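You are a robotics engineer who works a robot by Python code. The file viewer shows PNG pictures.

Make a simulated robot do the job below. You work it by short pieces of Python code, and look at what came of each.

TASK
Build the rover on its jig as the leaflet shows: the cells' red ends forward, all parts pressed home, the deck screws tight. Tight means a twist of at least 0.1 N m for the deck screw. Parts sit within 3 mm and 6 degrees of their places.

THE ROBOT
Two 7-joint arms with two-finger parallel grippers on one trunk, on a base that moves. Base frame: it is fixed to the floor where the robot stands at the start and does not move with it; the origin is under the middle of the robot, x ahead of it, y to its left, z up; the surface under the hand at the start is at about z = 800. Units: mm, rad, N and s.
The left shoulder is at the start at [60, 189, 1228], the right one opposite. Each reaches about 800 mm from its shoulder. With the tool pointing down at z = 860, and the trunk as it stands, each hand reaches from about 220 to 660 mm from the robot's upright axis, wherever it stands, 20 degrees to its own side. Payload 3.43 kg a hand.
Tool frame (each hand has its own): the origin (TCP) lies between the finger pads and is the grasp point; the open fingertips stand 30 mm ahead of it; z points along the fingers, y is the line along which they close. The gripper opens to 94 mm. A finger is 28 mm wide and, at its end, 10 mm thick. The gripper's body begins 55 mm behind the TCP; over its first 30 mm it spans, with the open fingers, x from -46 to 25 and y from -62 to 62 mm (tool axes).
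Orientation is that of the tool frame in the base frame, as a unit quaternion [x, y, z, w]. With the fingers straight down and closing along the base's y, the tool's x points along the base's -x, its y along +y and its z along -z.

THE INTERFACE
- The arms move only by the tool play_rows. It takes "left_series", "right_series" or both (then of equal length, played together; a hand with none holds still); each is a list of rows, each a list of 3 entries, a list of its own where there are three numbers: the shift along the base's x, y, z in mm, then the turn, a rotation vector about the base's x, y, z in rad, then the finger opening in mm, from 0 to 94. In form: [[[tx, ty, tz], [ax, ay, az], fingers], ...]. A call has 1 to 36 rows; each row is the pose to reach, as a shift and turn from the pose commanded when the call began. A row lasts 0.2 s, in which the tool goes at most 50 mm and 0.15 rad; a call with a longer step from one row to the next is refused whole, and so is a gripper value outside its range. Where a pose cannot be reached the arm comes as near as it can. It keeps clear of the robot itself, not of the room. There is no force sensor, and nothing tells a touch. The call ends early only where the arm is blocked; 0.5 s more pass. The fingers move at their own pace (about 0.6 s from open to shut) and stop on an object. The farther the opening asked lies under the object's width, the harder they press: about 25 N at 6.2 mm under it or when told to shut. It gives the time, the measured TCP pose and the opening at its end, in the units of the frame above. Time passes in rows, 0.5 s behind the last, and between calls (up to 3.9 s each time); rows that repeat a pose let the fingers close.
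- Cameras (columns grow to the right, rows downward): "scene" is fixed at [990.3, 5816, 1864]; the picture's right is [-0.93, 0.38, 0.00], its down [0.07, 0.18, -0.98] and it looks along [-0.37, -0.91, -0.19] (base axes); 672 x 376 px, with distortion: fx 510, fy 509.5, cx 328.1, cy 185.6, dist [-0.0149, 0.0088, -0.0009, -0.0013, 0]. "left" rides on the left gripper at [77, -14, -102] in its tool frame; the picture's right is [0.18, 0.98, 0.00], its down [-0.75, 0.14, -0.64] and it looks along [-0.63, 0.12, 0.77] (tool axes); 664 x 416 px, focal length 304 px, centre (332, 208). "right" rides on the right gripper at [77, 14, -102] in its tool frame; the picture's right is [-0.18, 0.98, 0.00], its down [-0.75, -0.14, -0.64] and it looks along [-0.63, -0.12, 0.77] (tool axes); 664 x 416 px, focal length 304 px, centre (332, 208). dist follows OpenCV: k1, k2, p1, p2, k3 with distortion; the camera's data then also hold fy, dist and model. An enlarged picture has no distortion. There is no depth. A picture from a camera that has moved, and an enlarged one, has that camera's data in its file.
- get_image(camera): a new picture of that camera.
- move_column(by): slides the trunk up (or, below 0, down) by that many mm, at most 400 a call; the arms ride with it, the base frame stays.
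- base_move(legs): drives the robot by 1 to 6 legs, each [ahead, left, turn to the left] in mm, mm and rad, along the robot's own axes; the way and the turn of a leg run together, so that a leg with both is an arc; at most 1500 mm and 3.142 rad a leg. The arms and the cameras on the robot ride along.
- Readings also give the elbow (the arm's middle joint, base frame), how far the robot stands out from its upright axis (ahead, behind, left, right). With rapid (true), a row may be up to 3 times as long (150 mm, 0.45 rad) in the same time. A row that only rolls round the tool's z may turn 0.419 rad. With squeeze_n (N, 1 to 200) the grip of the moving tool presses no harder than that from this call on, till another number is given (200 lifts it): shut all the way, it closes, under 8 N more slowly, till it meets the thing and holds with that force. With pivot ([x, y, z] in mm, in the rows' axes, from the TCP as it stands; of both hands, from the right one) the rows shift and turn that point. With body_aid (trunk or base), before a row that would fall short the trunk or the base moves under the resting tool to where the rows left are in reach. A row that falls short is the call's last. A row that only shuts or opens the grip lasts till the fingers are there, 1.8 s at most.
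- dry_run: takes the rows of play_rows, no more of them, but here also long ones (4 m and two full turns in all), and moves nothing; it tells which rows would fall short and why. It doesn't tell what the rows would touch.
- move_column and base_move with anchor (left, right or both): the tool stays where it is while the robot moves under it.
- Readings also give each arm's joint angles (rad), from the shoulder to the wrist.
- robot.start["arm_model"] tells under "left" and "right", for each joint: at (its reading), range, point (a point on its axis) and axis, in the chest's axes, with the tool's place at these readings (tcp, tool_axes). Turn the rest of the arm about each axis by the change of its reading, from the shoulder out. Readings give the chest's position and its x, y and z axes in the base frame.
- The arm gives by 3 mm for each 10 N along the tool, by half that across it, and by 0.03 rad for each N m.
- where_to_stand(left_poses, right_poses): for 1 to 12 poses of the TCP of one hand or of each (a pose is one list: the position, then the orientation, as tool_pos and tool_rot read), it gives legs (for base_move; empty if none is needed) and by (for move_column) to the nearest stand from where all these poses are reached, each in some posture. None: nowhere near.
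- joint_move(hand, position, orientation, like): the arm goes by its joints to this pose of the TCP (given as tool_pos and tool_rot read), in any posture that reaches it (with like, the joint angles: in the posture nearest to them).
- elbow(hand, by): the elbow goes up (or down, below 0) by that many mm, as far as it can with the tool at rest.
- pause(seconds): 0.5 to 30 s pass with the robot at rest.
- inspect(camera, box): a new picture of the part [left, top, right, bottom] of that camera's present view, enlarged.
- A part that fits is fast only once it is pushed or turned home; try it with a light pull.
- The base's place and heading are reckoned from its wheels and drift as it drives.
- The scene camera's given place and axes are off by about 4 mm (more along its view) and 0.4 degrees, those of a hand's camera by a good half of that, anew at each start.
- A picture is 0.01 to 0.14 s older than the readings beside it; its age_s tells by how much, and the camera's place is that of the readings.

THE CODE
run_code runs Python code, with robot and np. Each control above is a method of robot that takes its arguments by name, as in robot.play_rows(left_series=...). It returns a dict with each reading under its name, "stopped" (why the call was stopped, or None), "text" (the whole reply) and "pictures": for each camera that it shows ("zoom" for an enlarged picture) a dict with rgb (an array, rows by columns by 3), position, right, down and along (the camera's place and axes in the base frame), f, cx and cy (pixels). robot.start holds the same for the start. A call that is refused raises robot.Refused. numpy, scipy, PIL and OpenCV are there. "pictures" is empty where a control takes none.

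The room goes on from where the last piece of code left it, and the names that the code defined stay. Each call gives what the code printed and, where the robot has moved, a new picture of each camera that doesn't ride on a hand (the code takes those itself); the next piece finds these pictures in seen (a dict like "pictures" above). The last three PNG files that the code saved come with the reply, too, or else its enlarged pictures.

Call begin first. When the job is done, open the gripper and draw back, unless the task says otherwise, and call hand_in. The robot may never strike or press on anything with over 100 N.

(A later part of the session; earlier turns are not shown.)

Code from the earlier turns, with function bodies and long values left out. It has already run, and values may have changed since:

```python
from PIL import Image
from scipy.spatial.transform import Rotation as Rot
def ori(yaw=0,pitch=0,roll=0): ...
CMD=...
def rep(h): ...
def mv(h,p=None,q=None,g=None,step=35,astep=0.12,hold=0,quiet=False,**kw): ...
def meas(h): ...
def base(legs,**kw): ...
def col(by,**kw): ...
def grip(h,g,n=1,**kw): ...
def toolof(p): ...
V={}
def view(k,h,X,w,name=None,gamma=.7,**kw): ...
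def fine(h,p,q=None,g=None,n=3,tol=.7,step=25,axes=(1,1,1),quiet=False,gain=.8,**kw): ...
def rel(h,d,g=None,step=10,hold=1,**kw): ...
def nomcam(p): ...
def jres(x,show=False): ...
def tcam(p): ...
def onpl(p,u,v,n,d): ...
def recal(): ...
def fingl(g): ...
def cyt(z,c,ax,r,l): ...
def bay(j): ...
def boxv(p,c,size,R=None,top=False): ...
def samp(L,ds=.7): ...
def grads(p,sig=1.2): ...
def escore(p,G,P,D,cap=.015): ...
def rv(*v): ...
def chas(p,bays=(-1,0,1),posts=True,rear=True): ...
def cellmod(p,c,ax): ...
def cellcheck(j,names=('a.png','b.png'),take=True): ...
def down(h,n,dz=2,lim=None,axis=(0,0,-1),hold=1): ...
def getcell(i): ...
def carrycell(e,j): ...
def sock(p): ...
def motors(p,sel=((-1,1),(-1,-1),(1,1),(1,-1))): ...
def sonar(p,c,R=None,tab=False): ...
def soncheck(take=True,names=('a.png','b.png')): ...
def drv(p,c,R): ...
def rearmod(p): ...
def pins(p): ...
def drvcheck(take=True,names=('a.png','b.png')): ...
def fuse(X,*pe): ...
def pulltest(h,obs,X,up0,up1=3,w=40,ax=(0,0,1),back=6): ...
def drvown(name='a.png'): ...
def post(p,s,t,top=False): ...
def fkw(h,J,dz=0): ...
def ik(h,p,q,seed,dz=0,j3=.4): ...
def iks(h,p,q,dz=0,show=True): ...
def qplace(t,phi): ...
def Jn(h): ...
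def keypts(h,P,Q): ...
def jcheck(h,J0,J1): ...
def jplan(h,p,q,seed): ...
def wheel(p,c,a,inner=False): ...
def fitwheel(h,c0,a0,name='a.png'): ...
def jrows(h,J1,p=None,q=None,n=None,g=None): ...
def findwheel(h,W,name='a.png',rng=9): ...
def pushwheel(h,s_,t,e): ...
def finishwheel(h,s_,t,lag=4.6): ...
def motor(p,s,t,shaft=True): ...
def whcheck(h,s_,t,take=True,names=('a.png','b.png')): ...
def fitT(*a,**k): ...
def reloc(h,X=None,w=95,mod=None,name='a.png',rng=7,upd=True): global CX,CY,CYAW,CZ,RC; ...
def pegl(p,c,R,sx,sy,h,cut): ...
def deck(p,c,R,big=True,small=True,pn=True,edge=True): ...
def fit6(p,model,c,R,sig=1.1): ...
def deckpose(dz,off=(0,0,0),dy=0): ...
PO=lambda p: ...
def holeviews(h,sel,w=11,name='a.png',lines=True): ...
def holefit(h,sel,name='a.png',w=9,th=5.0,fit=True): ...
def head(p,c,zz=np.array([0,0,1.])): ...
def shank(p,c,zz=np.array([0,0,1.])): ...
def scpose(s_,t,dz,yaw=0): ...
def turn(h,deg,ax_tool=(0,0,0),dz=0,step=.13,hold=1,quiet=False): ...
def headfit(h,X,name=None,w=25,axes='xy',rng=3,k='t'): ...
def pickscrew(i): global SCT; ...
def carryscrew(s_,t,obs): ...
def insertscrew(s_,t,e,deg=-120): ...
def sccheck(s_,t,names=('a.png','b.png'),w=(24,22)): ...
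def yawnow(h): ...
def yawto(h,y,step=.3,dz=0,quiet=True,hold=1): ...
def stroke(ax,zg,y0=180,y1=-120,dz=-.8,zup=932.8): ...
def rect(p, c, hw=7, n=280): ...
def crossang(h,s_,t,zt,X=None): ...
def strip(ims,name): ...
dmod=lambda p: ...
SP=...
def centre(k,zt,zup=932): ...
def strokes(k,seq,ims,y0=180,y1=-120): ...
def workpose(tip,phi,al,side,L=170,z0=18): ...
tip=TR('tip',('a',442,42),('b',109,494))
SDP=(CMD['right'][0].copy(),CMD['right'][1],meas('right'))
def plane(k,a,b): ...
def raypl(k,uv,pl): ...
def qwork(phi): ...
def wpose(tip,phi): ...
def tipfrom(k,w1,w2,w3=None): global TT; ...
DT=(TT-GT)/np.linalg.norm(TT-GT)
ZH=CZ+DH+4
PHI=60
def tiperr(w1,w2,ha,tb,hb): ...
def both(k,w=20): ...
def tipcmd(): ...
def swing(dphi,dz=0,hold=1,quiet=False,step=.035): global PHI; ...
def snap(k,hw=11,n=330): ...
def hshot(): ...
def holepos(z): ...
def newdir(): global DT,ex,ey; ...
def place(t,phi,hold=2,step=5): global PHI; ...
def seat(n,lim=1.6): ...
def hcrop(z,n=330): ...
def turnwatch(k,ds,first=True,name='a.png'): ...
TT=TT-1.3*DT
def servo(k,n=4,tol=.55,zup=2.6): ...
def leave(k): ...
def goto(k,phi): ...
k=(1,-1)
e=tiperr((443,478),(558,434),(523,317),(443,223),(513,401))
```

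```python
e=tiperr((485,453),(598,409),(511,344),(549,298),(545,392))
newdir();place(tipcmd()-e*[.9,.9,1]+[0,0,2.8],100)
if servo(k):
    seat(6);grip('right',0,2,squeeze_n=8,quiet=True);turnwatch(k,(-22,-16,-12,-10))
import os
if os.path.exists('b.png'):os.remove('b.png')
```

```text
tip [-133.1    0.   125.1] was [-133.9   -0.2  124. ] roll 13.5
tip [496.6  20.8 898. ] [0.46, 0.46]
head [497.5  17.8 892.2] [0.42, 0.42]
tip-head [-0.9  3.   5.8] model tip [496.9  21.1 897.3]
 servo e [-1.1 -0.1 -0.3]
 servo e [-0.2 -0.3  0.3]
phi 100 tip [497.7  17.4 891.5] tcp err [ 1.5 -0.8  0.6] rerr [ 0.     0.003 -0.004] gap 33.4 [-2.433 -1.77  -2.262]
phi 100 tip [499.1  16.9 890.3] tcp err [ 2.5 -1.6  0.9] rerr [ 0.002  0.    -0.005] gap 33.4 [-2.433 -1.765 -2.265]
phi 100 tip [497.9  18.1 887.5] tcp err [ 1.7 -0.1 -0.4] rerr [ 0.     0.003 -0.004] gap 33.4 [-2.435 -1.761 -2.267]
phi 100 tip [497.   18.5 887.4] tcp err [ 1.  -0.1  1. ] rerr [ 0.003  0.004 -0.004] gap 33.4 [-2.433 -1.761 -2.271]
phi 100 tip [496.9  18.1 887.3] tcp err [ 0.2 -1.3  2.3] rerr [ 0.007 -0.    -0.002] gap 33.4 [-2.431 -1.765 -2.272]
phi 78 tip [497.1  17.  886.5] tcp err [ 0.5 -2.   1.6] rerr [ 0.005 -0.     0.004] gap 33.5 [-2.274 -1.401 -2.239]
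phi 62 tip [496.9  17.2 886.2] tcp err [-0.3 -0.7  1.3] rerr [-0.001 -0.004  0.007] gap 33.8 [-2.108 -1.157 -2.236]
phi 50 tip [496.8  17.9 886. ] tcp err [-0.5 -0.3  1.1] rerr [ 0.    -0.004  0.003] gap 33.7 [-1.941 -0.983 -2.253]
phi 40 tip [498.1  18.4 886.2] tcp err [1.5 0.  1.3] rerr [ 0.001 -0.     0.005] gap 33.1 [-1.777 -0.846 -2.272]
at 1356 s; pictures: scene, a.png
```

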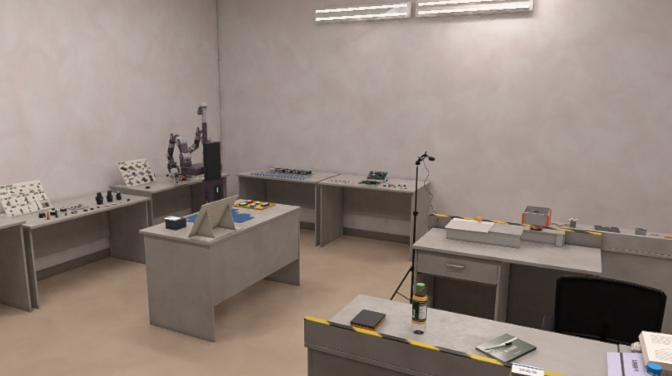

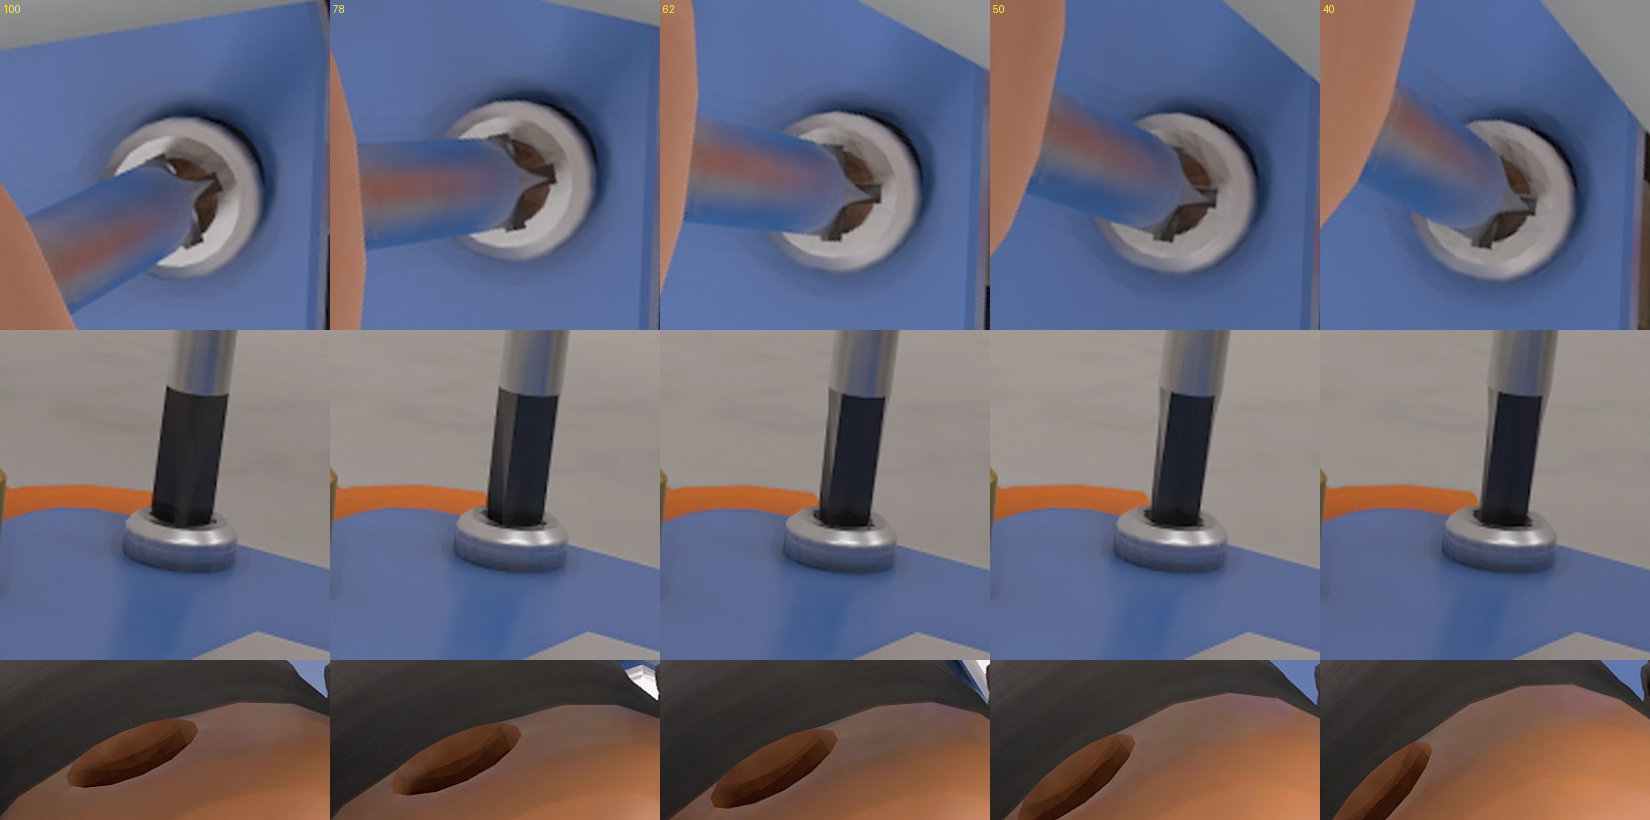

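```python
grip('right',0,2,squeeze_n=200,quiet=True)
swing(0,-.7);turnwatch(k,(-11,),first=False,name='c.png')
a=np.array(Image.open('c.png'))[:660];b=leave(k);Image.fromarray(np.hstack([a,b])).save('c.png')
k=(-1,-1);goto(k,12)
```

```text
phi 40 tip [498.1  18.1 886.1] tcp err [ 1.7 -0.4  1.9] rerr [0.002 0.001 0.002] gap 32.6 [-1.778 -0.848 -2.267]
phi 29 tip [497.7  18.6 886.1] tcp err [0.3 0.6 1.9] rerr [-0.001 -0.005  0.002] gap 32.6 [-1.536 -0.707 -2.342]
phi 35 tip [494.6  16.9 896. ] tcp err [-0.8 -1.5 -0.1] rerr [ 0.002  0.007 -0.001] gap 32.6 [-1.712 -0.778 -2.244]
right pos [ 393.8   14.9 1080.8] err [ 0.5 -1.5  0.7] rerr [ 0.002  0.001 -0.001] gap 32.6 J [0.475, -0.202, 0.684, 2.143, -1.133, -0.571, -2.534] t 1365.6
at 1366 s; pictures: scene, c.png, a.png, b.png
```

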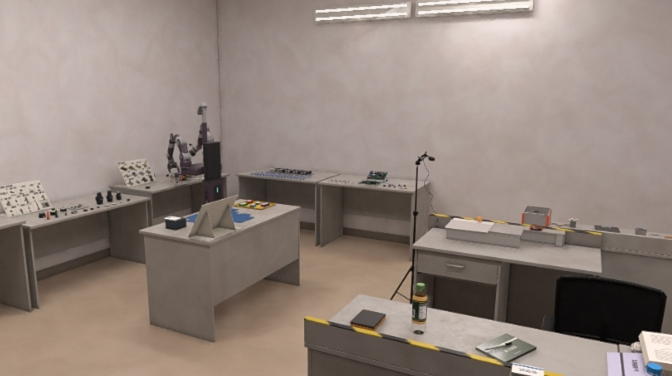

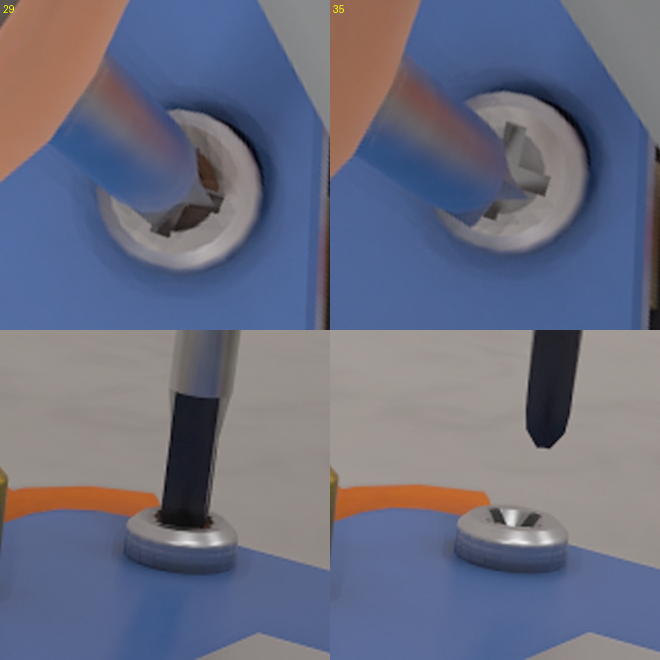

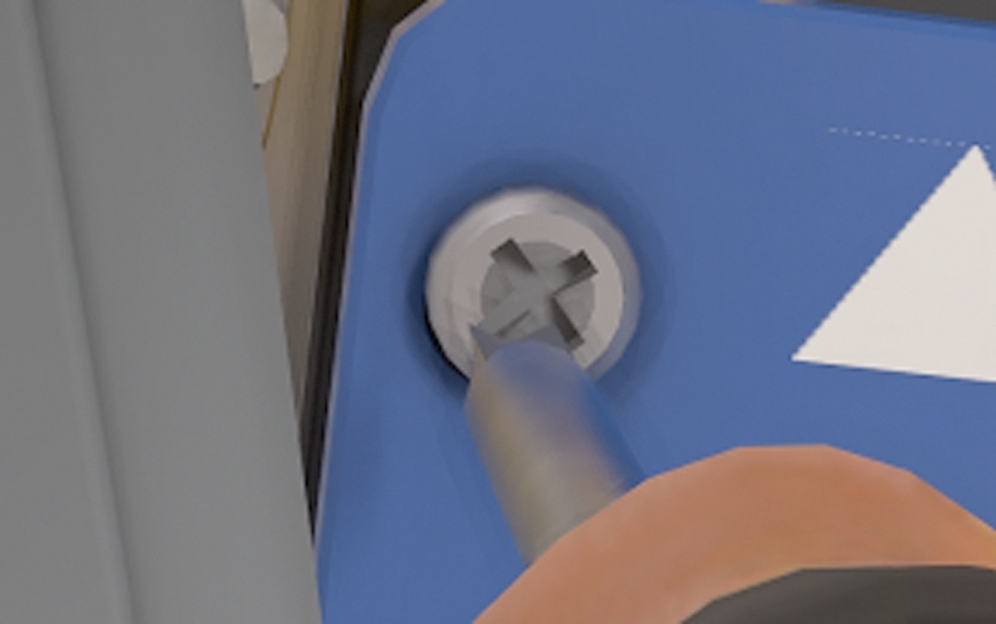

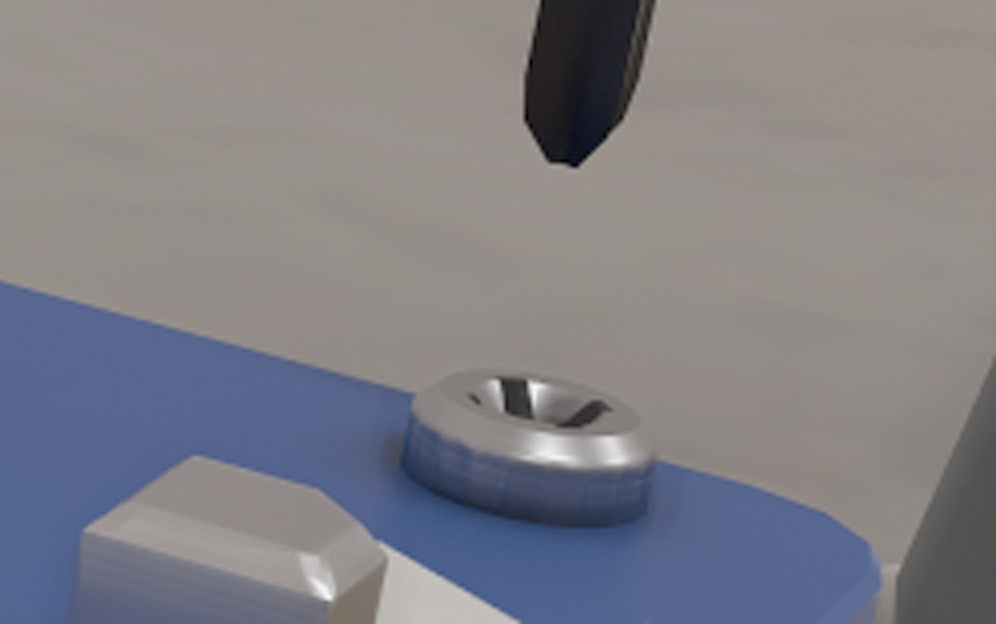

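```python
e=tiperr((468,404),(553,324),(538,297),(563,164),(540,402))
newdir();place(tipcmd()-e*[.9,.9,1]+[0,0,2.8],5)
if servo(k):
    seat(6,lim=1.2);swing(0,.6);grip('right',0,2,squeeze_n=2.5,quiet=True);turnwatch(k,(14,10,10))
```

```text
tip [-133.2   -0.5  125. ] was [-133.1    0.   125.1] roll 35.7
tip [408.3  19.  902.7] [0.25, 0.25]
head [406.7  21.3 892.4] [0.25, 0.25]
tip-head [ 1.6 -2.3 10.3] model tip [408.4  19.2 899.8]
 servo e [ 0.1  0.3 -1.8]
phi 5 tip [407.8  22.2 891.1] tcp err [ 1.2 -0.4  2. ] rerr [-0.001  0.003  0.005] gap 32.6 [-0.846 -0.492 -2.665]
phi 5 tip [407.4  22.6 889.8] tcp err [1.  0.  2.2] rerr [-0.001  0.004 -0.001] gap 32.6 [-0.822 -0.489 -2.677]
phi 5 tip [406.4  21.6 885.8] tcp err [ 0.6 -1.1 -0.3] rerr [-0.     0.007 -0.   ] gap 32.6 [-0.813 -0.49  -2.686]
phi 5 tip [406.8  21.7 885.3] tcp err [ 0.1 -1.2  0.7] rerr [ 0.001  0.002 -0.003] gap 32.6 [-0.808 -0.497 -2.693]
phi 5 tip [408.   21.4 885.6] tcp err [ 0.6 -0.9  2.4] rerr [-0.002 -0.002 -0.003] gap 32.6 [-0.798 -0.503 -2.704]
phi 5 tip [407.1  23.  885.3] tcp err [-0.7 -0.3  1.5] rerr [ 0.003 -0.004 -0.002] gap 32.6 [-0.808 -0.51  -2.698]
phi 19 tip [407.7  21.9 887. ] tcp err [ 0.3 -0.8  3.2] rerr [ 0.    -0.002 -0.005] gap 32.9 [-1.264 -0.66  -2.559]
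phi 29 tip [406.3  22.1 885.8] tcp err [-0.2 -1.5  2. ] rerr [ 0.005  0.003 -0.001] gap 33.0 [-1.534 -0.773 -2.492]
phi 39 tip [406.9  22.2 885.6] tcp err [-0.3 -0.7  1.8] rerr [ 0.001 -0.001  0.003] gap 33.2 [-1.738 -0.88  -2.466]
at 1375 s; pictures: scene, b.png, a.png
```

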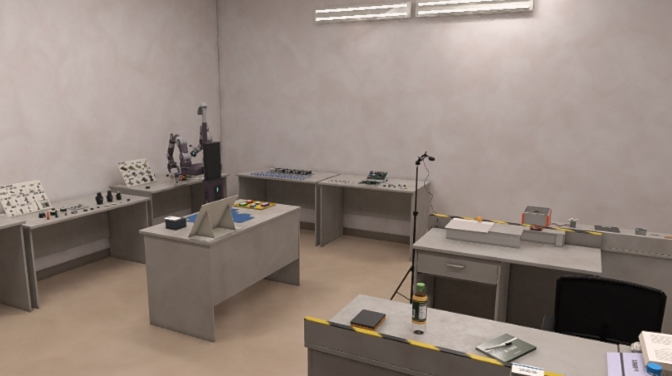

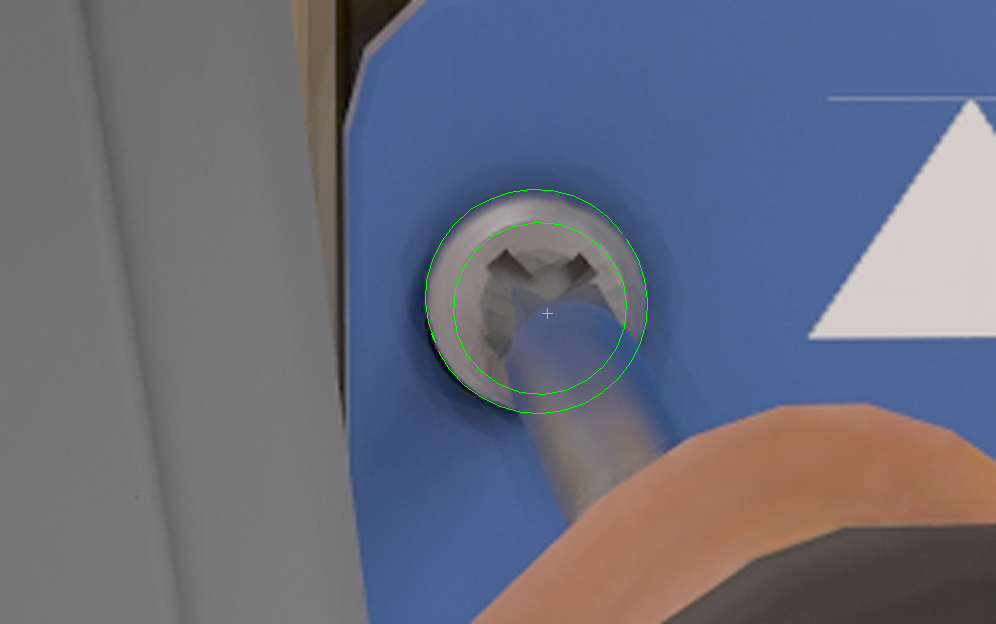

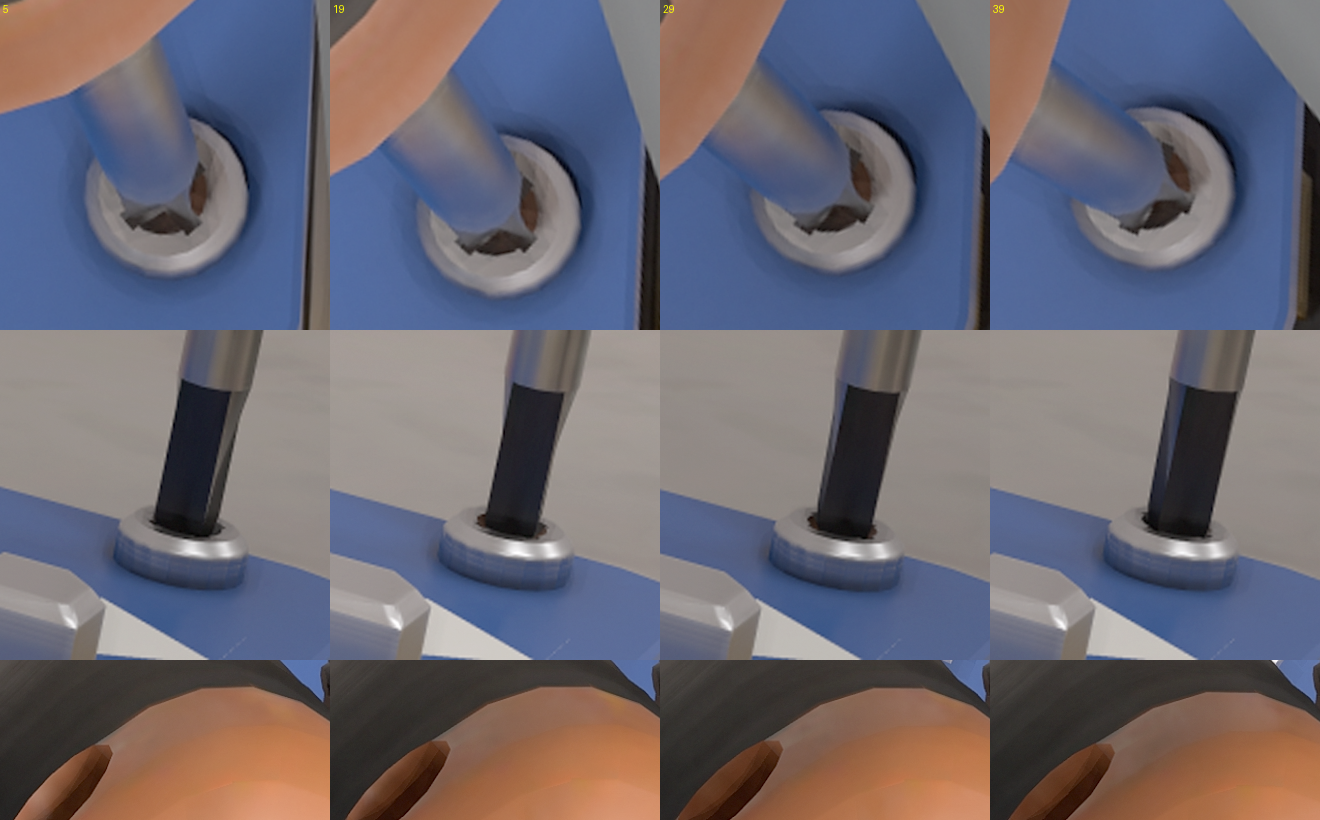

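```python
grip('right',0,2,squeeze_n=200,quiet=True)
turnwatch(k,(-25,-19),first=False,name='c.png')
swing(5,hold=1,quiet=True);swing(0,11,hold=1,quiet=True)
swing(90,step=.08,hold=2);both(k)
```

```text
phi 14 tip [410.3  21.6 884.5] tcp err [ 2.1 -1.3  0.6] rerr [ 0.001 -0.006  0.   ] gap 32.7 [-1.119 -0.616 -2.601]
phi -5 tip [408.8  22.7 884.6] tcp err [1.6 0.4 0.8] rerr [-0.002 -0.001  0.   ] gap 32.7 [-0.269 -0.438 -2.99 ]
phi 90 tip [407.9  23.3 896. ] tcp err [ 0.6 -0.   1.2] rerr [ 0.004 -0.001 -0.004] gap 32.7 [-2.405 -1.466 -2.463]
at 1387 s; pictures: scene, c.png, a.png, b.png
```

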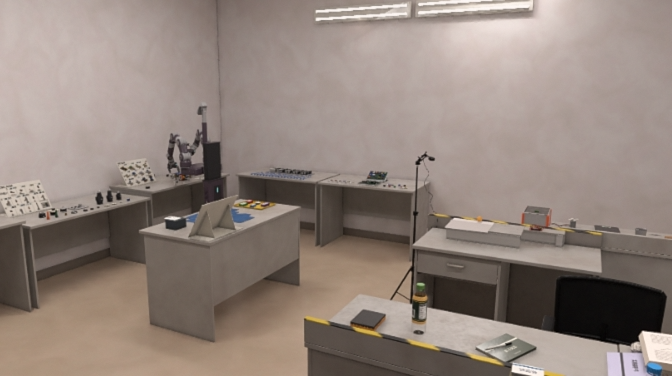

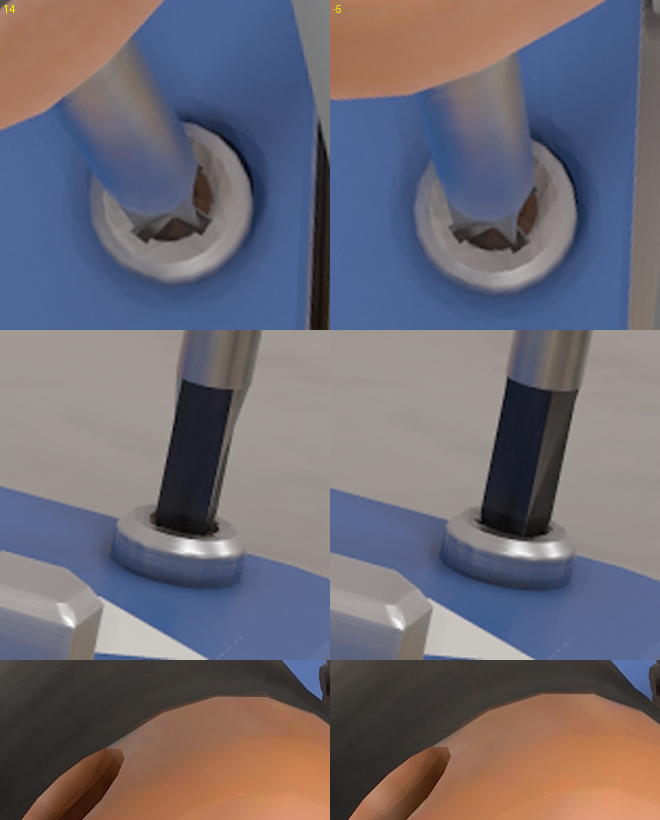

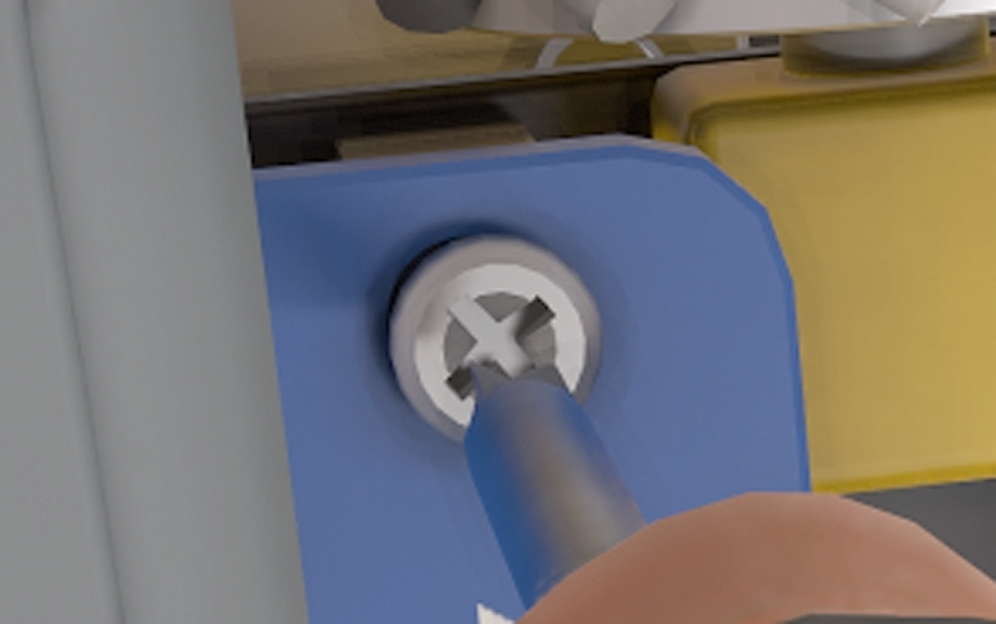

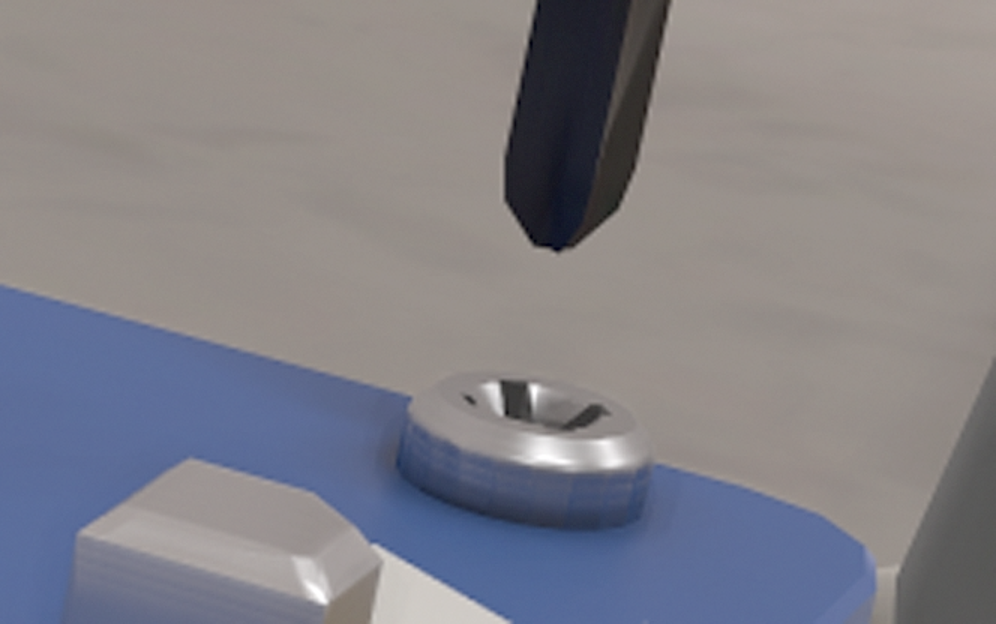

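```python
TT=TT-3*DT
e=tiperr((464,440),(553,363),(500,347),(555,248),(537,405))
newdir();place(tipcmd()-e*[.9,.9,1]+[0,0,2.8],91)
if servo(k):
    seat(6);turnwatch(k,(-30,-25,-24))
os.remove('b.png')
```

```text
tip [-131.2   -0.8  122.7] was [-130.8   -0.5  123.1] roll 33.3
tip [408.   22.1 899.9] [0.61, 0.61]
head [407.5  21.  892.3] [0.58, 0.58]
tip-head [0.4 1.1 7.6] model tip [408.5  22.5 898.3]
 servo e [-0.7  0.3 -0.1]
 servo e [-0.4 -0.4 -0.5]
phi 91 tip [407.6  20.2 891.5] tcp err [ 1.3 -1.3 -0.1] rerr [ 0.003  0.004 -0.005] gap 32.7 [-2.416 -1.475 -2.473]
phi 91 tip [407.   21.  889.9] tcp err [ 0.8 -0.4 -0.2] rerr [ 0.003  0.004 -0.005] gap 32.7 [-2.416 -1.47  -2.475]
phi 91 tip [407.7  21.1 889.3] tcp err [ 1.9 -0.6  0.7] rerr [ 0.004  0.006 -0.001] gap 32.7 [-2.416 -1.471 -2.475]
phi 91 tip [407.4  20.4 887.2] tcp err [ 1.2 -1.   0.1] rerr [ 0.003  0.004 -0.005] gap 32.7 [-2.414 -1.466 -2.482]
phi 91 tip [407.5  20.7 887.2] tcp err [ 1.5 -1.1  1.6] rerr [ 0.005  0.005 -0.005] gap 32.7 [-2.416 -1.47  -2.478]
phi 91 tip [407.4  20.6 887.2] tcp err [ 1.4 -1.   3.1] rerr [ 0.003  0.006 -0.004] gap 32.7 [-2.416 -1.468 -2.477]
phi 61 tip [407.9  21.6 887.8] tcp err [0.7 0.2 3.7] rerr [ 0.002 -0.002  0.008] gap 32.7 [-2.087 -1.122 -2.454]
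phi 36 tip [409.2  21.4 886.4] tcp err [ 1.2 -0.2  2.3] rerr [ 0.003 -0.007  0.008] gap 32.7 [-1.66 -0.86 -2.52]
phi 12 tip [410.4  20.8 886. ] tcp err [ 2.1 -0.2  1.9] rerr [-0.001 -0.008  0.013] gap 32.7 [-1.021 -0.625 -2.683]
at 1401 s; pictures: scene, a.png
```

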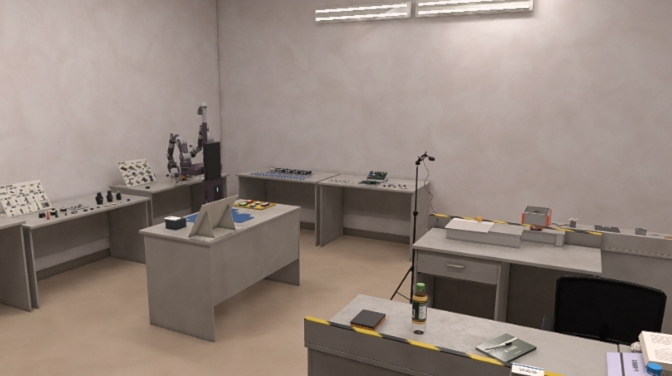

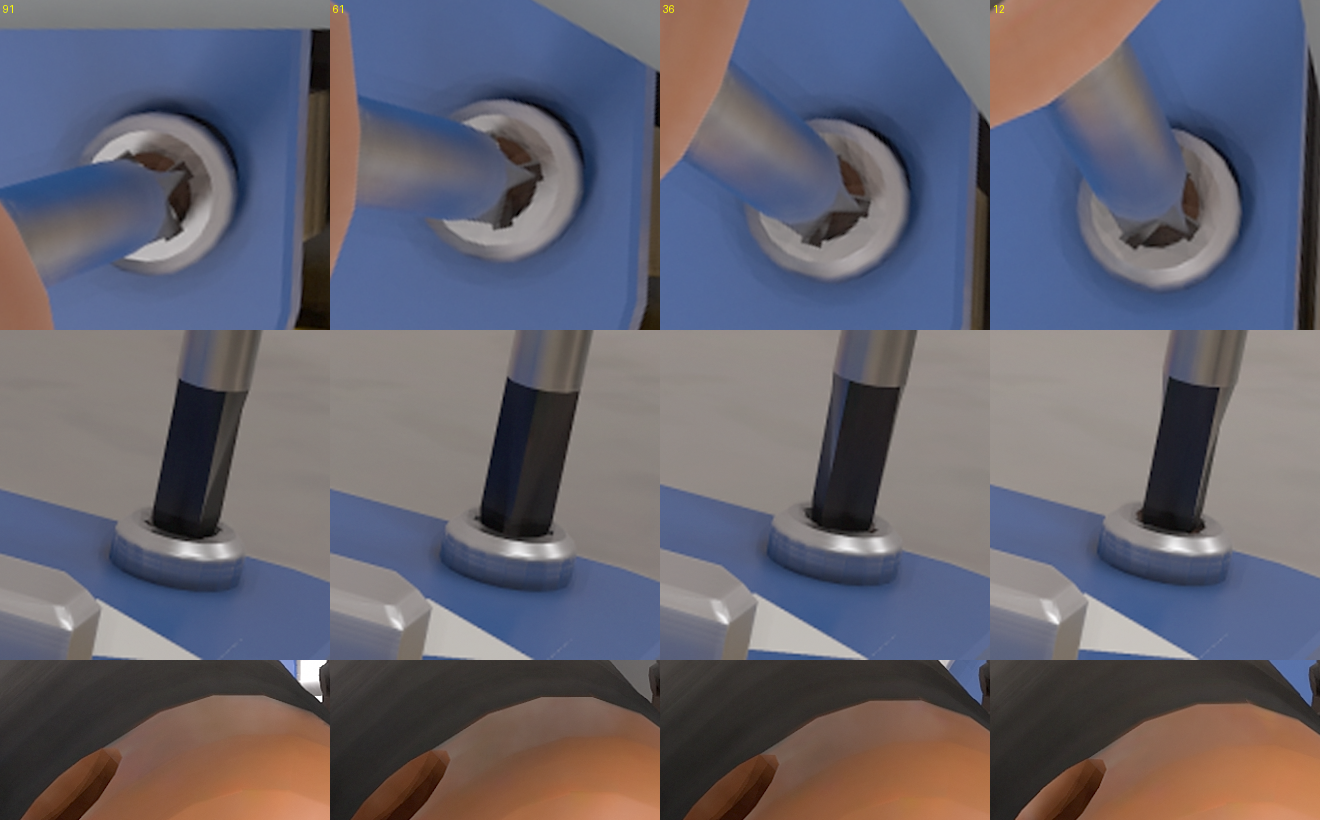

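```python
swing(5,.8);grip('right',0,2,squeeze_n=2,quiet=True)
turnwatch(k,(12,11,10))
```

```text
phi 17 tip [410.1  21.8 886.9] tcp err [ 1.5 -0.2  1.9] rerr [ 0.006 -0.01   0.001] gap 32.7 [-1.168 -0.674 -2.637]
phi 29 tip [406.1  21.3 885.9] tcp err [-0.1 -0.5  1.1] rerr [ 0.005  0.004 -0.002] gap 33.8 [-1.503 -0.78  -2.539]
phi 40 tip [406.4  21.3 885.4] tcp err [-0.6  0.   0.6] rerr [ 0.002 -0.    -0.004] gap 34.2 [-1.737 -0.89  -2.496]
phi 50 tip [407.8  19.  886. ] tcp err [ 0.1 -2.   1.1] rerr [ 0.001 -0.004 -0.002] gap 33.8 [-1.918 -0.997 -2.471]
at 1407 s; pictures: scene, a.png
```

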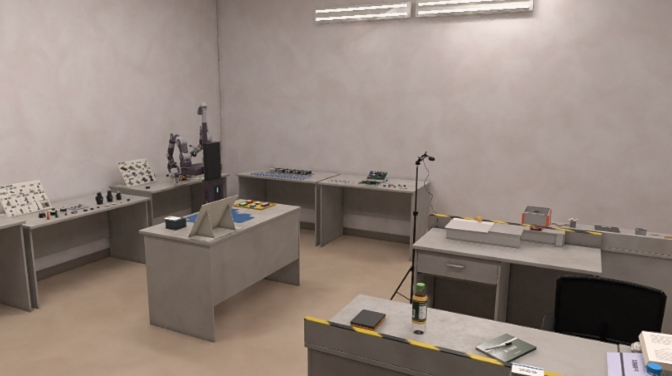

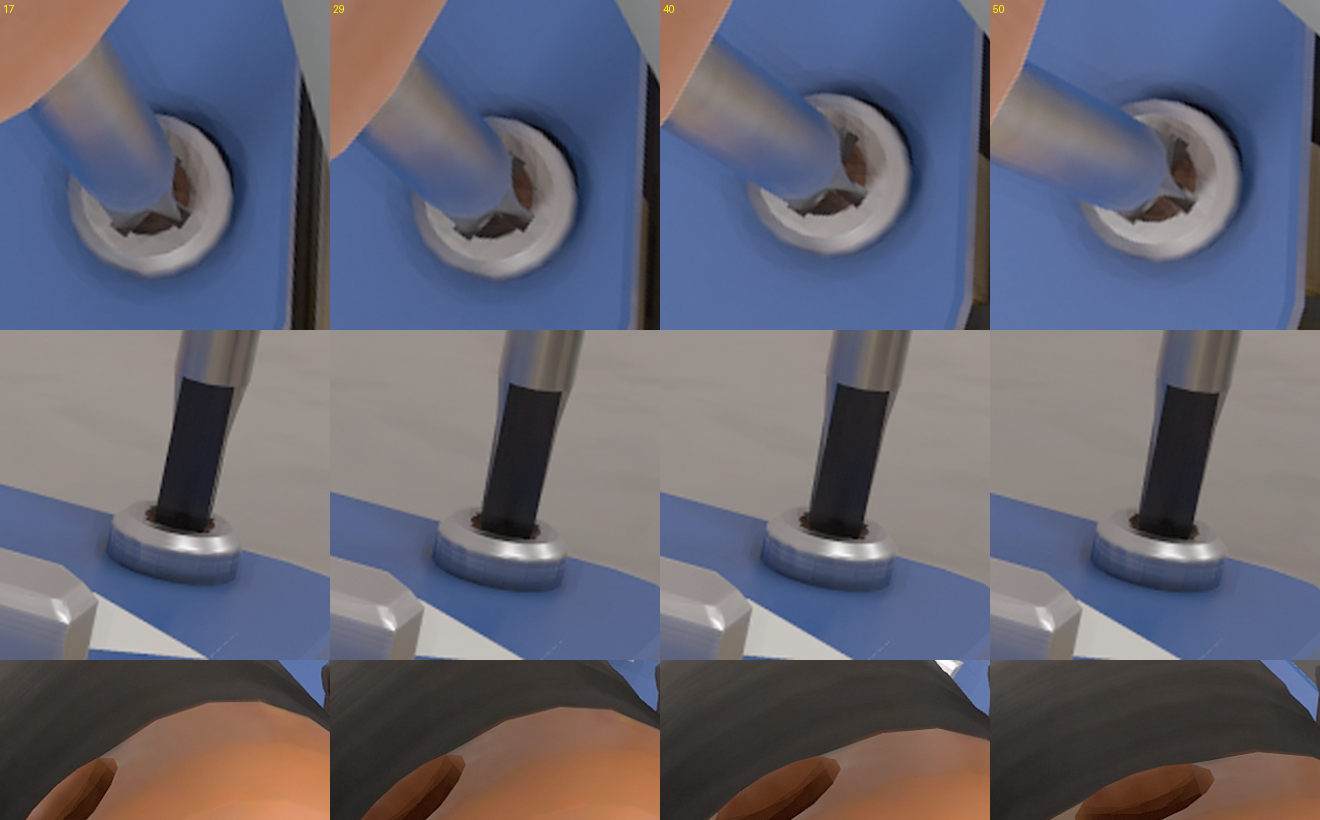

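```python
grip('right',0,2,squeeze_n=200,quiet=True);swing(0,-1.2)
swing(-17,hold=2);a=snap(k);b=leave(k);Image.fromarray(np.hstack([a,b])).save('c.png')
both(k)
```

```text
phi 50 tip [407.1  19.9 884.6] tcp err [-0.2 -0.8  1. ] rerr [-0.001 -0.002 -0.002] gap 32.8 [-1.916 -0.991 -2.471]
phi 33 tip [406.9  20.9 886.2] tcp err [-0.3 -0.1  2.6] rerr [-0.001 -0.002  0.009] gap 32.8 [-1.599 -0.824 -2.531]
phi 39 tip [405.9  21.2 896.8] tcp err [-1.1  0.4  1.2] rerr [-0.001 -0.    -0.001] gap 32.7 [-1.747 -0.885 -2.459]
at 1412 s; pictures: scene, c.png, a.png, b.png
```

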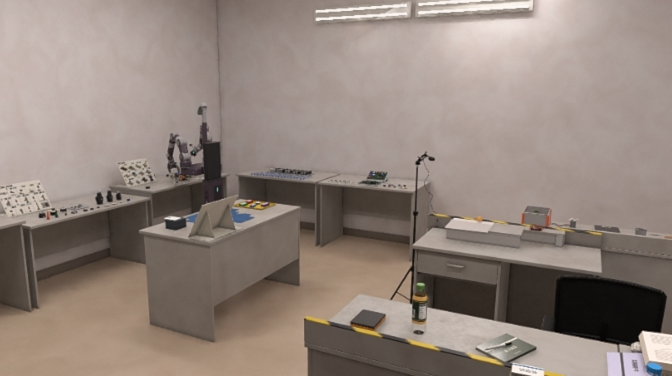

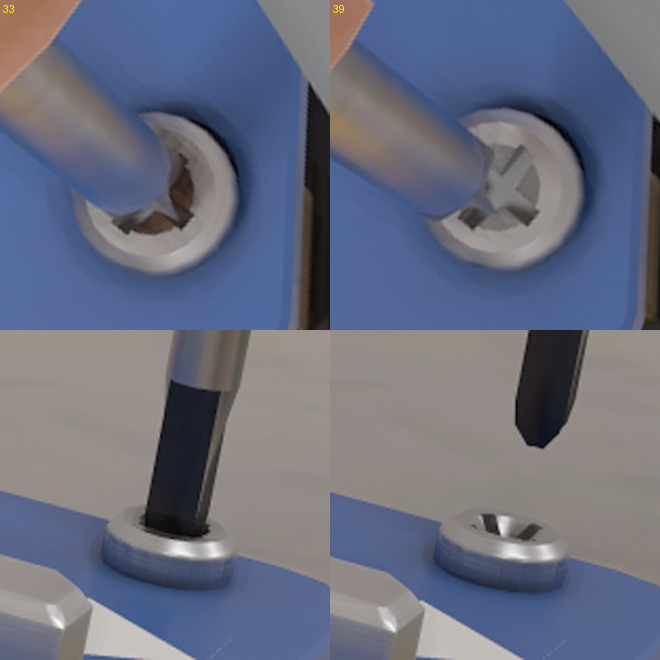

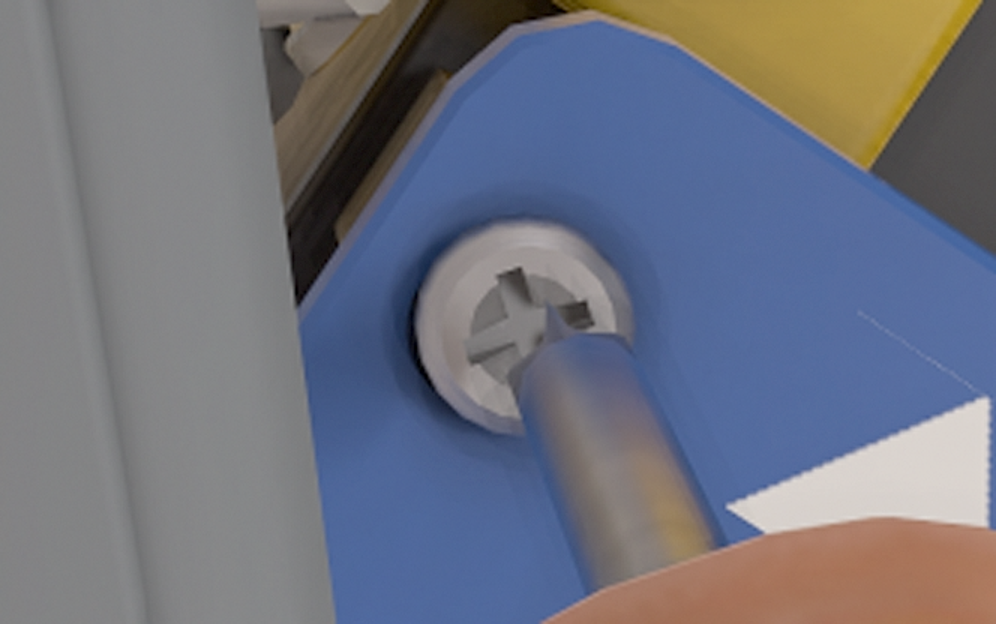

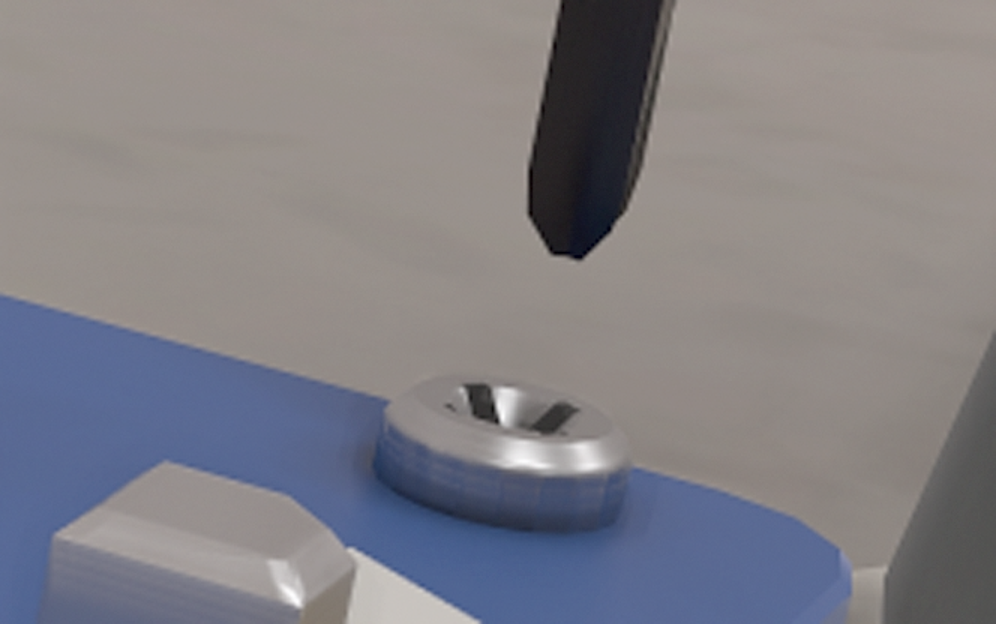

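```python
e=tiperr((507,378),(623,337),(528,332),(567,257),(513,408))
place(np.r_[tipcmd()[:2],ZH+40],PHI,hold=0,step=12)
place([450,60,960],45,hold=1,step=25)
mv('left',[340,400,1000],ori(-60,22),quiet=True)
mv('left',[270,535,1000],ori(-45,20))
base([[0,-275,0],[42,0,0]])
Jb=np.array([0.0,0.36,0.3,1.6,0.65,0.8,-1.95])
pb_=np.array([470,-90,1050.]);qb=ori(88,33)
Jb=jplan('right',pb_,qb,Jb);J0=Jn('right')
for t in np.linspace(0,1,9):
    P,Q,pts=fkw('right',J0+(Jb-J0)*t);print(P.round(0),(P+Q.apply(TT)).round(0))
```

```text
tip [-130.6   -1.9  123.5] was [-131.2   -0.8  122.7] roll 11.7
tip [406.7  21.6 899.5] [0.11, 0.11]
head [407.7  20.9 891.9] [0.0, 0.0]
tip-head [-1.   0.7  7.7] model tip [407.2  22.  896.3]
left pos [270.  535.6 999. ] err [-0.   0.6 -1. ] rerr [-0.003 -0.002 -0.002] gap 94.0 J [0.527, -0.063, 0.569, 2.232, 0.857, 0.461, -2.114] t 1417.8
None [] W pos [7.499 0.175 0.   ] head 1.1736861221940023 [520.0, 251.0, 357.0, 397.0]
J [ 0.06  0.36  0.34  1.68  0.76  0.92 -2.1 ] 0.0 0.0
sweep min [ 392. -378.  983.] max [ 627.  -60. 1303.]
[ 487. -223. 1139.] [ 498. -210.  960.]
[ 542. -250. 1148.] [ 569. -234.  971.]
[ 572. -283. 1146.] [ 603. -262.  970.]
[ 578. -308. 1128.] [ 605. -275.  954.]
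[ 565. -314. 1099.] [ 582. -258.  929.]
[ 540. -292. 1065.] [ 547. -205.  908.]
[ 511. -243. 1039.] [ 512. -118.  909.]
[ 486. -171. 1032.] [487. -14. 944.]
[ 470.  -90. 1050.] [ 478.   87. 1018.]
at 1421 s; pictures: scene
```

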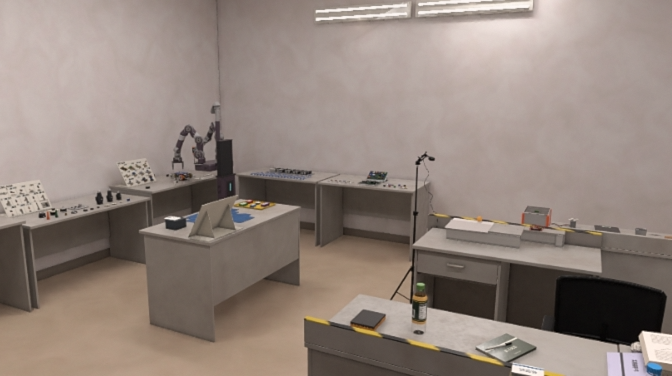

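```python
col(50)
ok=jrows('right',Jb,pb_+[0,0,50],qb)
col(-50)
mv('right',[490,10,1000],ori(93.8,33),hold=1)
base([[185,0,0]])
mv('right',[704,45,925],ori(94.1,35),hold=2)
P,Q=meas('right');TT=TT-3*DT;tipw=P+Q.apply(TT);print(tipw)
za=view('a','right',tipw,30,'a.png')
zb=view('b','left',tipw+[3,-50,3],65,'b.png')
```

```text
None [] [6.8, -3.9, 1193.2] [-769.0, 221.0]
right pos [ 470.1  -91.3 1098.5] err [ 0.1 -1.3 -1.5] rerr [-0.001  0.    -0.   ] gap 32.7 J [0.065, 0.552, -0.044, 1.913, 0.771, 0.894, -2.131] t 1428.9
None [] [7.6, -4.3, 1146.7] [-719.0, 271.0]
right pos [ 489.6    9.  1000. ] err [-0.4 -1.   0. ] rerr [-0.    -0.003 -0.006] gap 32.7 J [-0.173, 0.728, -0.003, 1.749, 0.862, 0.789, -2.105] t 1431.6
None [] W pos [194.728   6.101   0.   ] head 1.2882776812201668 [542.0, 246.0, 358.0, 264.0]
right pos [704.5  45.6 925.4] err [0.5 0.6 0.4] rerr [-0.005 -0.001  0.005] gap 32.7 J [-0.215, 0.956, 0.033, 1.548, 0.967, 0.754, -2.189] t 1435.0
[693.139 219.918 898.492]
at 1435 s; pictures: scene, a.png, b.png
```

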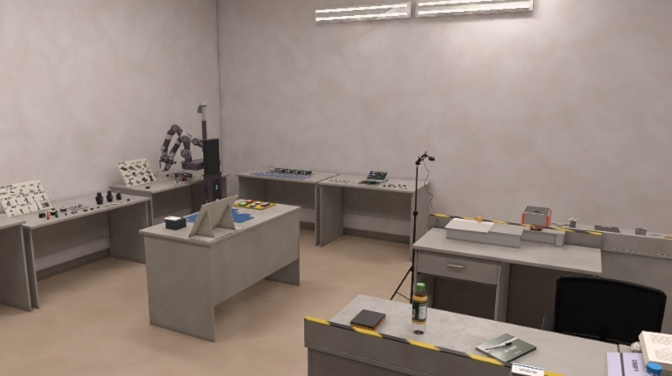

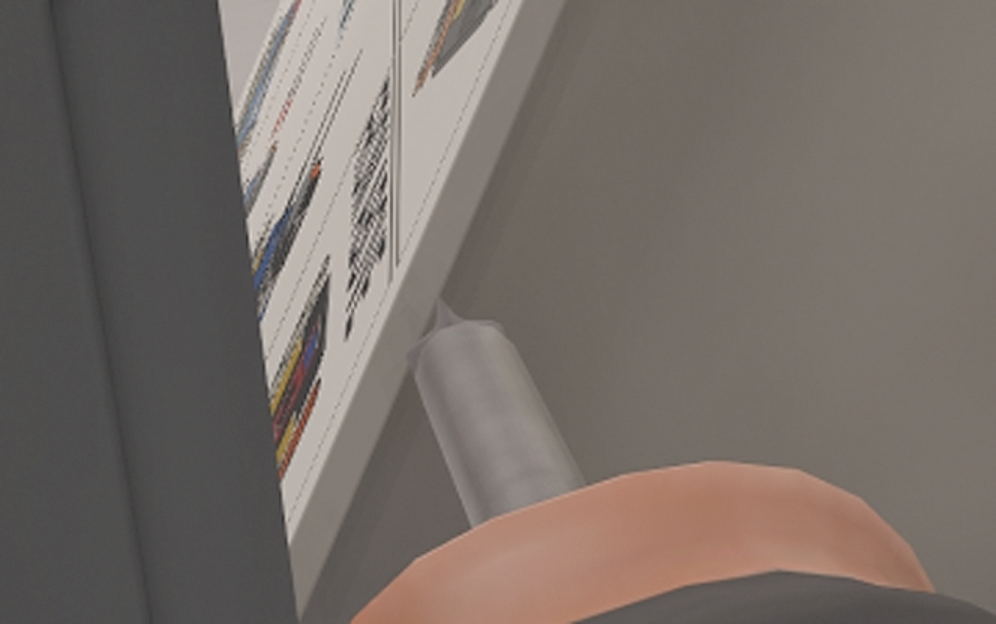

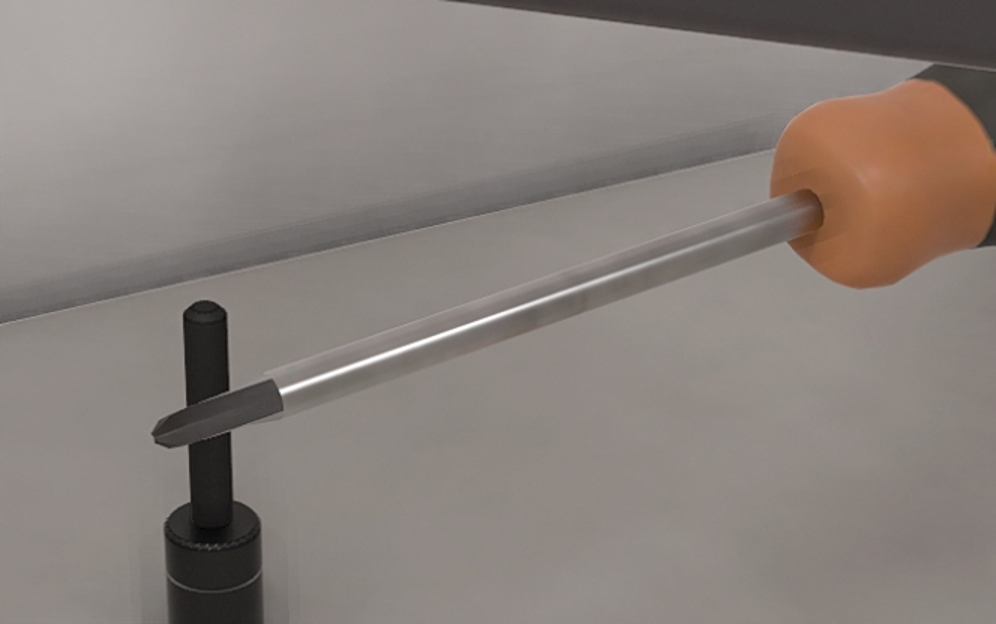

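```python
pl=plane('a',(460,350),(528,505))
t1=raypl('b',(153,437),pl);j1=raypl('b',(809,210),pl);P,Q=toolof(V['a'])
Tt=Q.inv().apply(t1-P);Dt=Q.inv().apply(t1-j1);Dt/=np.linalg.norm(Dt);print(Tt.round(1),Dt.round(3),'axis at x=0',(Tt-Dt*Tt[0]/Dt[0]).round(1))
d0=SDP[2][1].apply([-.83,0.007,.558]);print('orig dir',d0.round(3),'now',Q.apply(Dt).round(3))
v=CMD['right'][1].apply(Dt);ax=np.cross(v,d0);qd=Rot.from_rotvec(ax)*CMD['right'][1]
pd=tip-qd.apply(Tt);print('TCP',pd.round(1),'finger low',(pd+qd.apply([14,0,29])).round(1))
mv('right',pd+[0,0,25],qd,step=20,hold=1,quiet=True)
mv('right',pd+[0,0,8],step=8,hold=1)
down('right',6,2,lim=1.2)
zb=view('b','left',[698,130,812],125,'b.png')
```

```text
[-130.1   -0.1  120.1] [-0.791 -0.005  0.612] axis at x=0 [ 0.   0.8 19.3]
orig dir [-0.085  0.995 -0.062] now [-0.07   0.996 -0.052]
TCP [709.2  60.3 831.9] finger low [708.7  65.  800. ]
right pos [709.2  62.  841.1] err [0.1 1.7 1.2] rerr [ 0.001 -0.001  0.001] gap 32.7 J [-0.244, 1.178, 0.07, 1.36, 1.028, 0.703, -2.262] t 1437.5
 cmd [709.2  60.3 837.9] at [710.1  59.8 837.9] err [ 0.9 -0.5  0. ] lag 0.0 rerr [-0.    -0.002 -0.002] gap 32.7
 cmd [709.2  60.3 835.9] at [709.   61.1 836.3] err [-0.2  0.9  0.4] lag 0.4 rerr [ 0.001 -0.001  0.001] gap 32.7
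 cmd [709.2  60.3 833.9] at [709.9  61.1 834.8] err [0.8 0.9 0.9] lag 0.9 rerr [ 0.001 -0.001  0.001] gap 32.7
 cmd [709.2  60.3 831.9] at [709.9  61.1 834.8] err [0.7 0.8 2.9] lag 2.9 rerr [ 0.002 -0.004  0.002] gap 32.7
at 1440 s; pictures: scene, b.png
```

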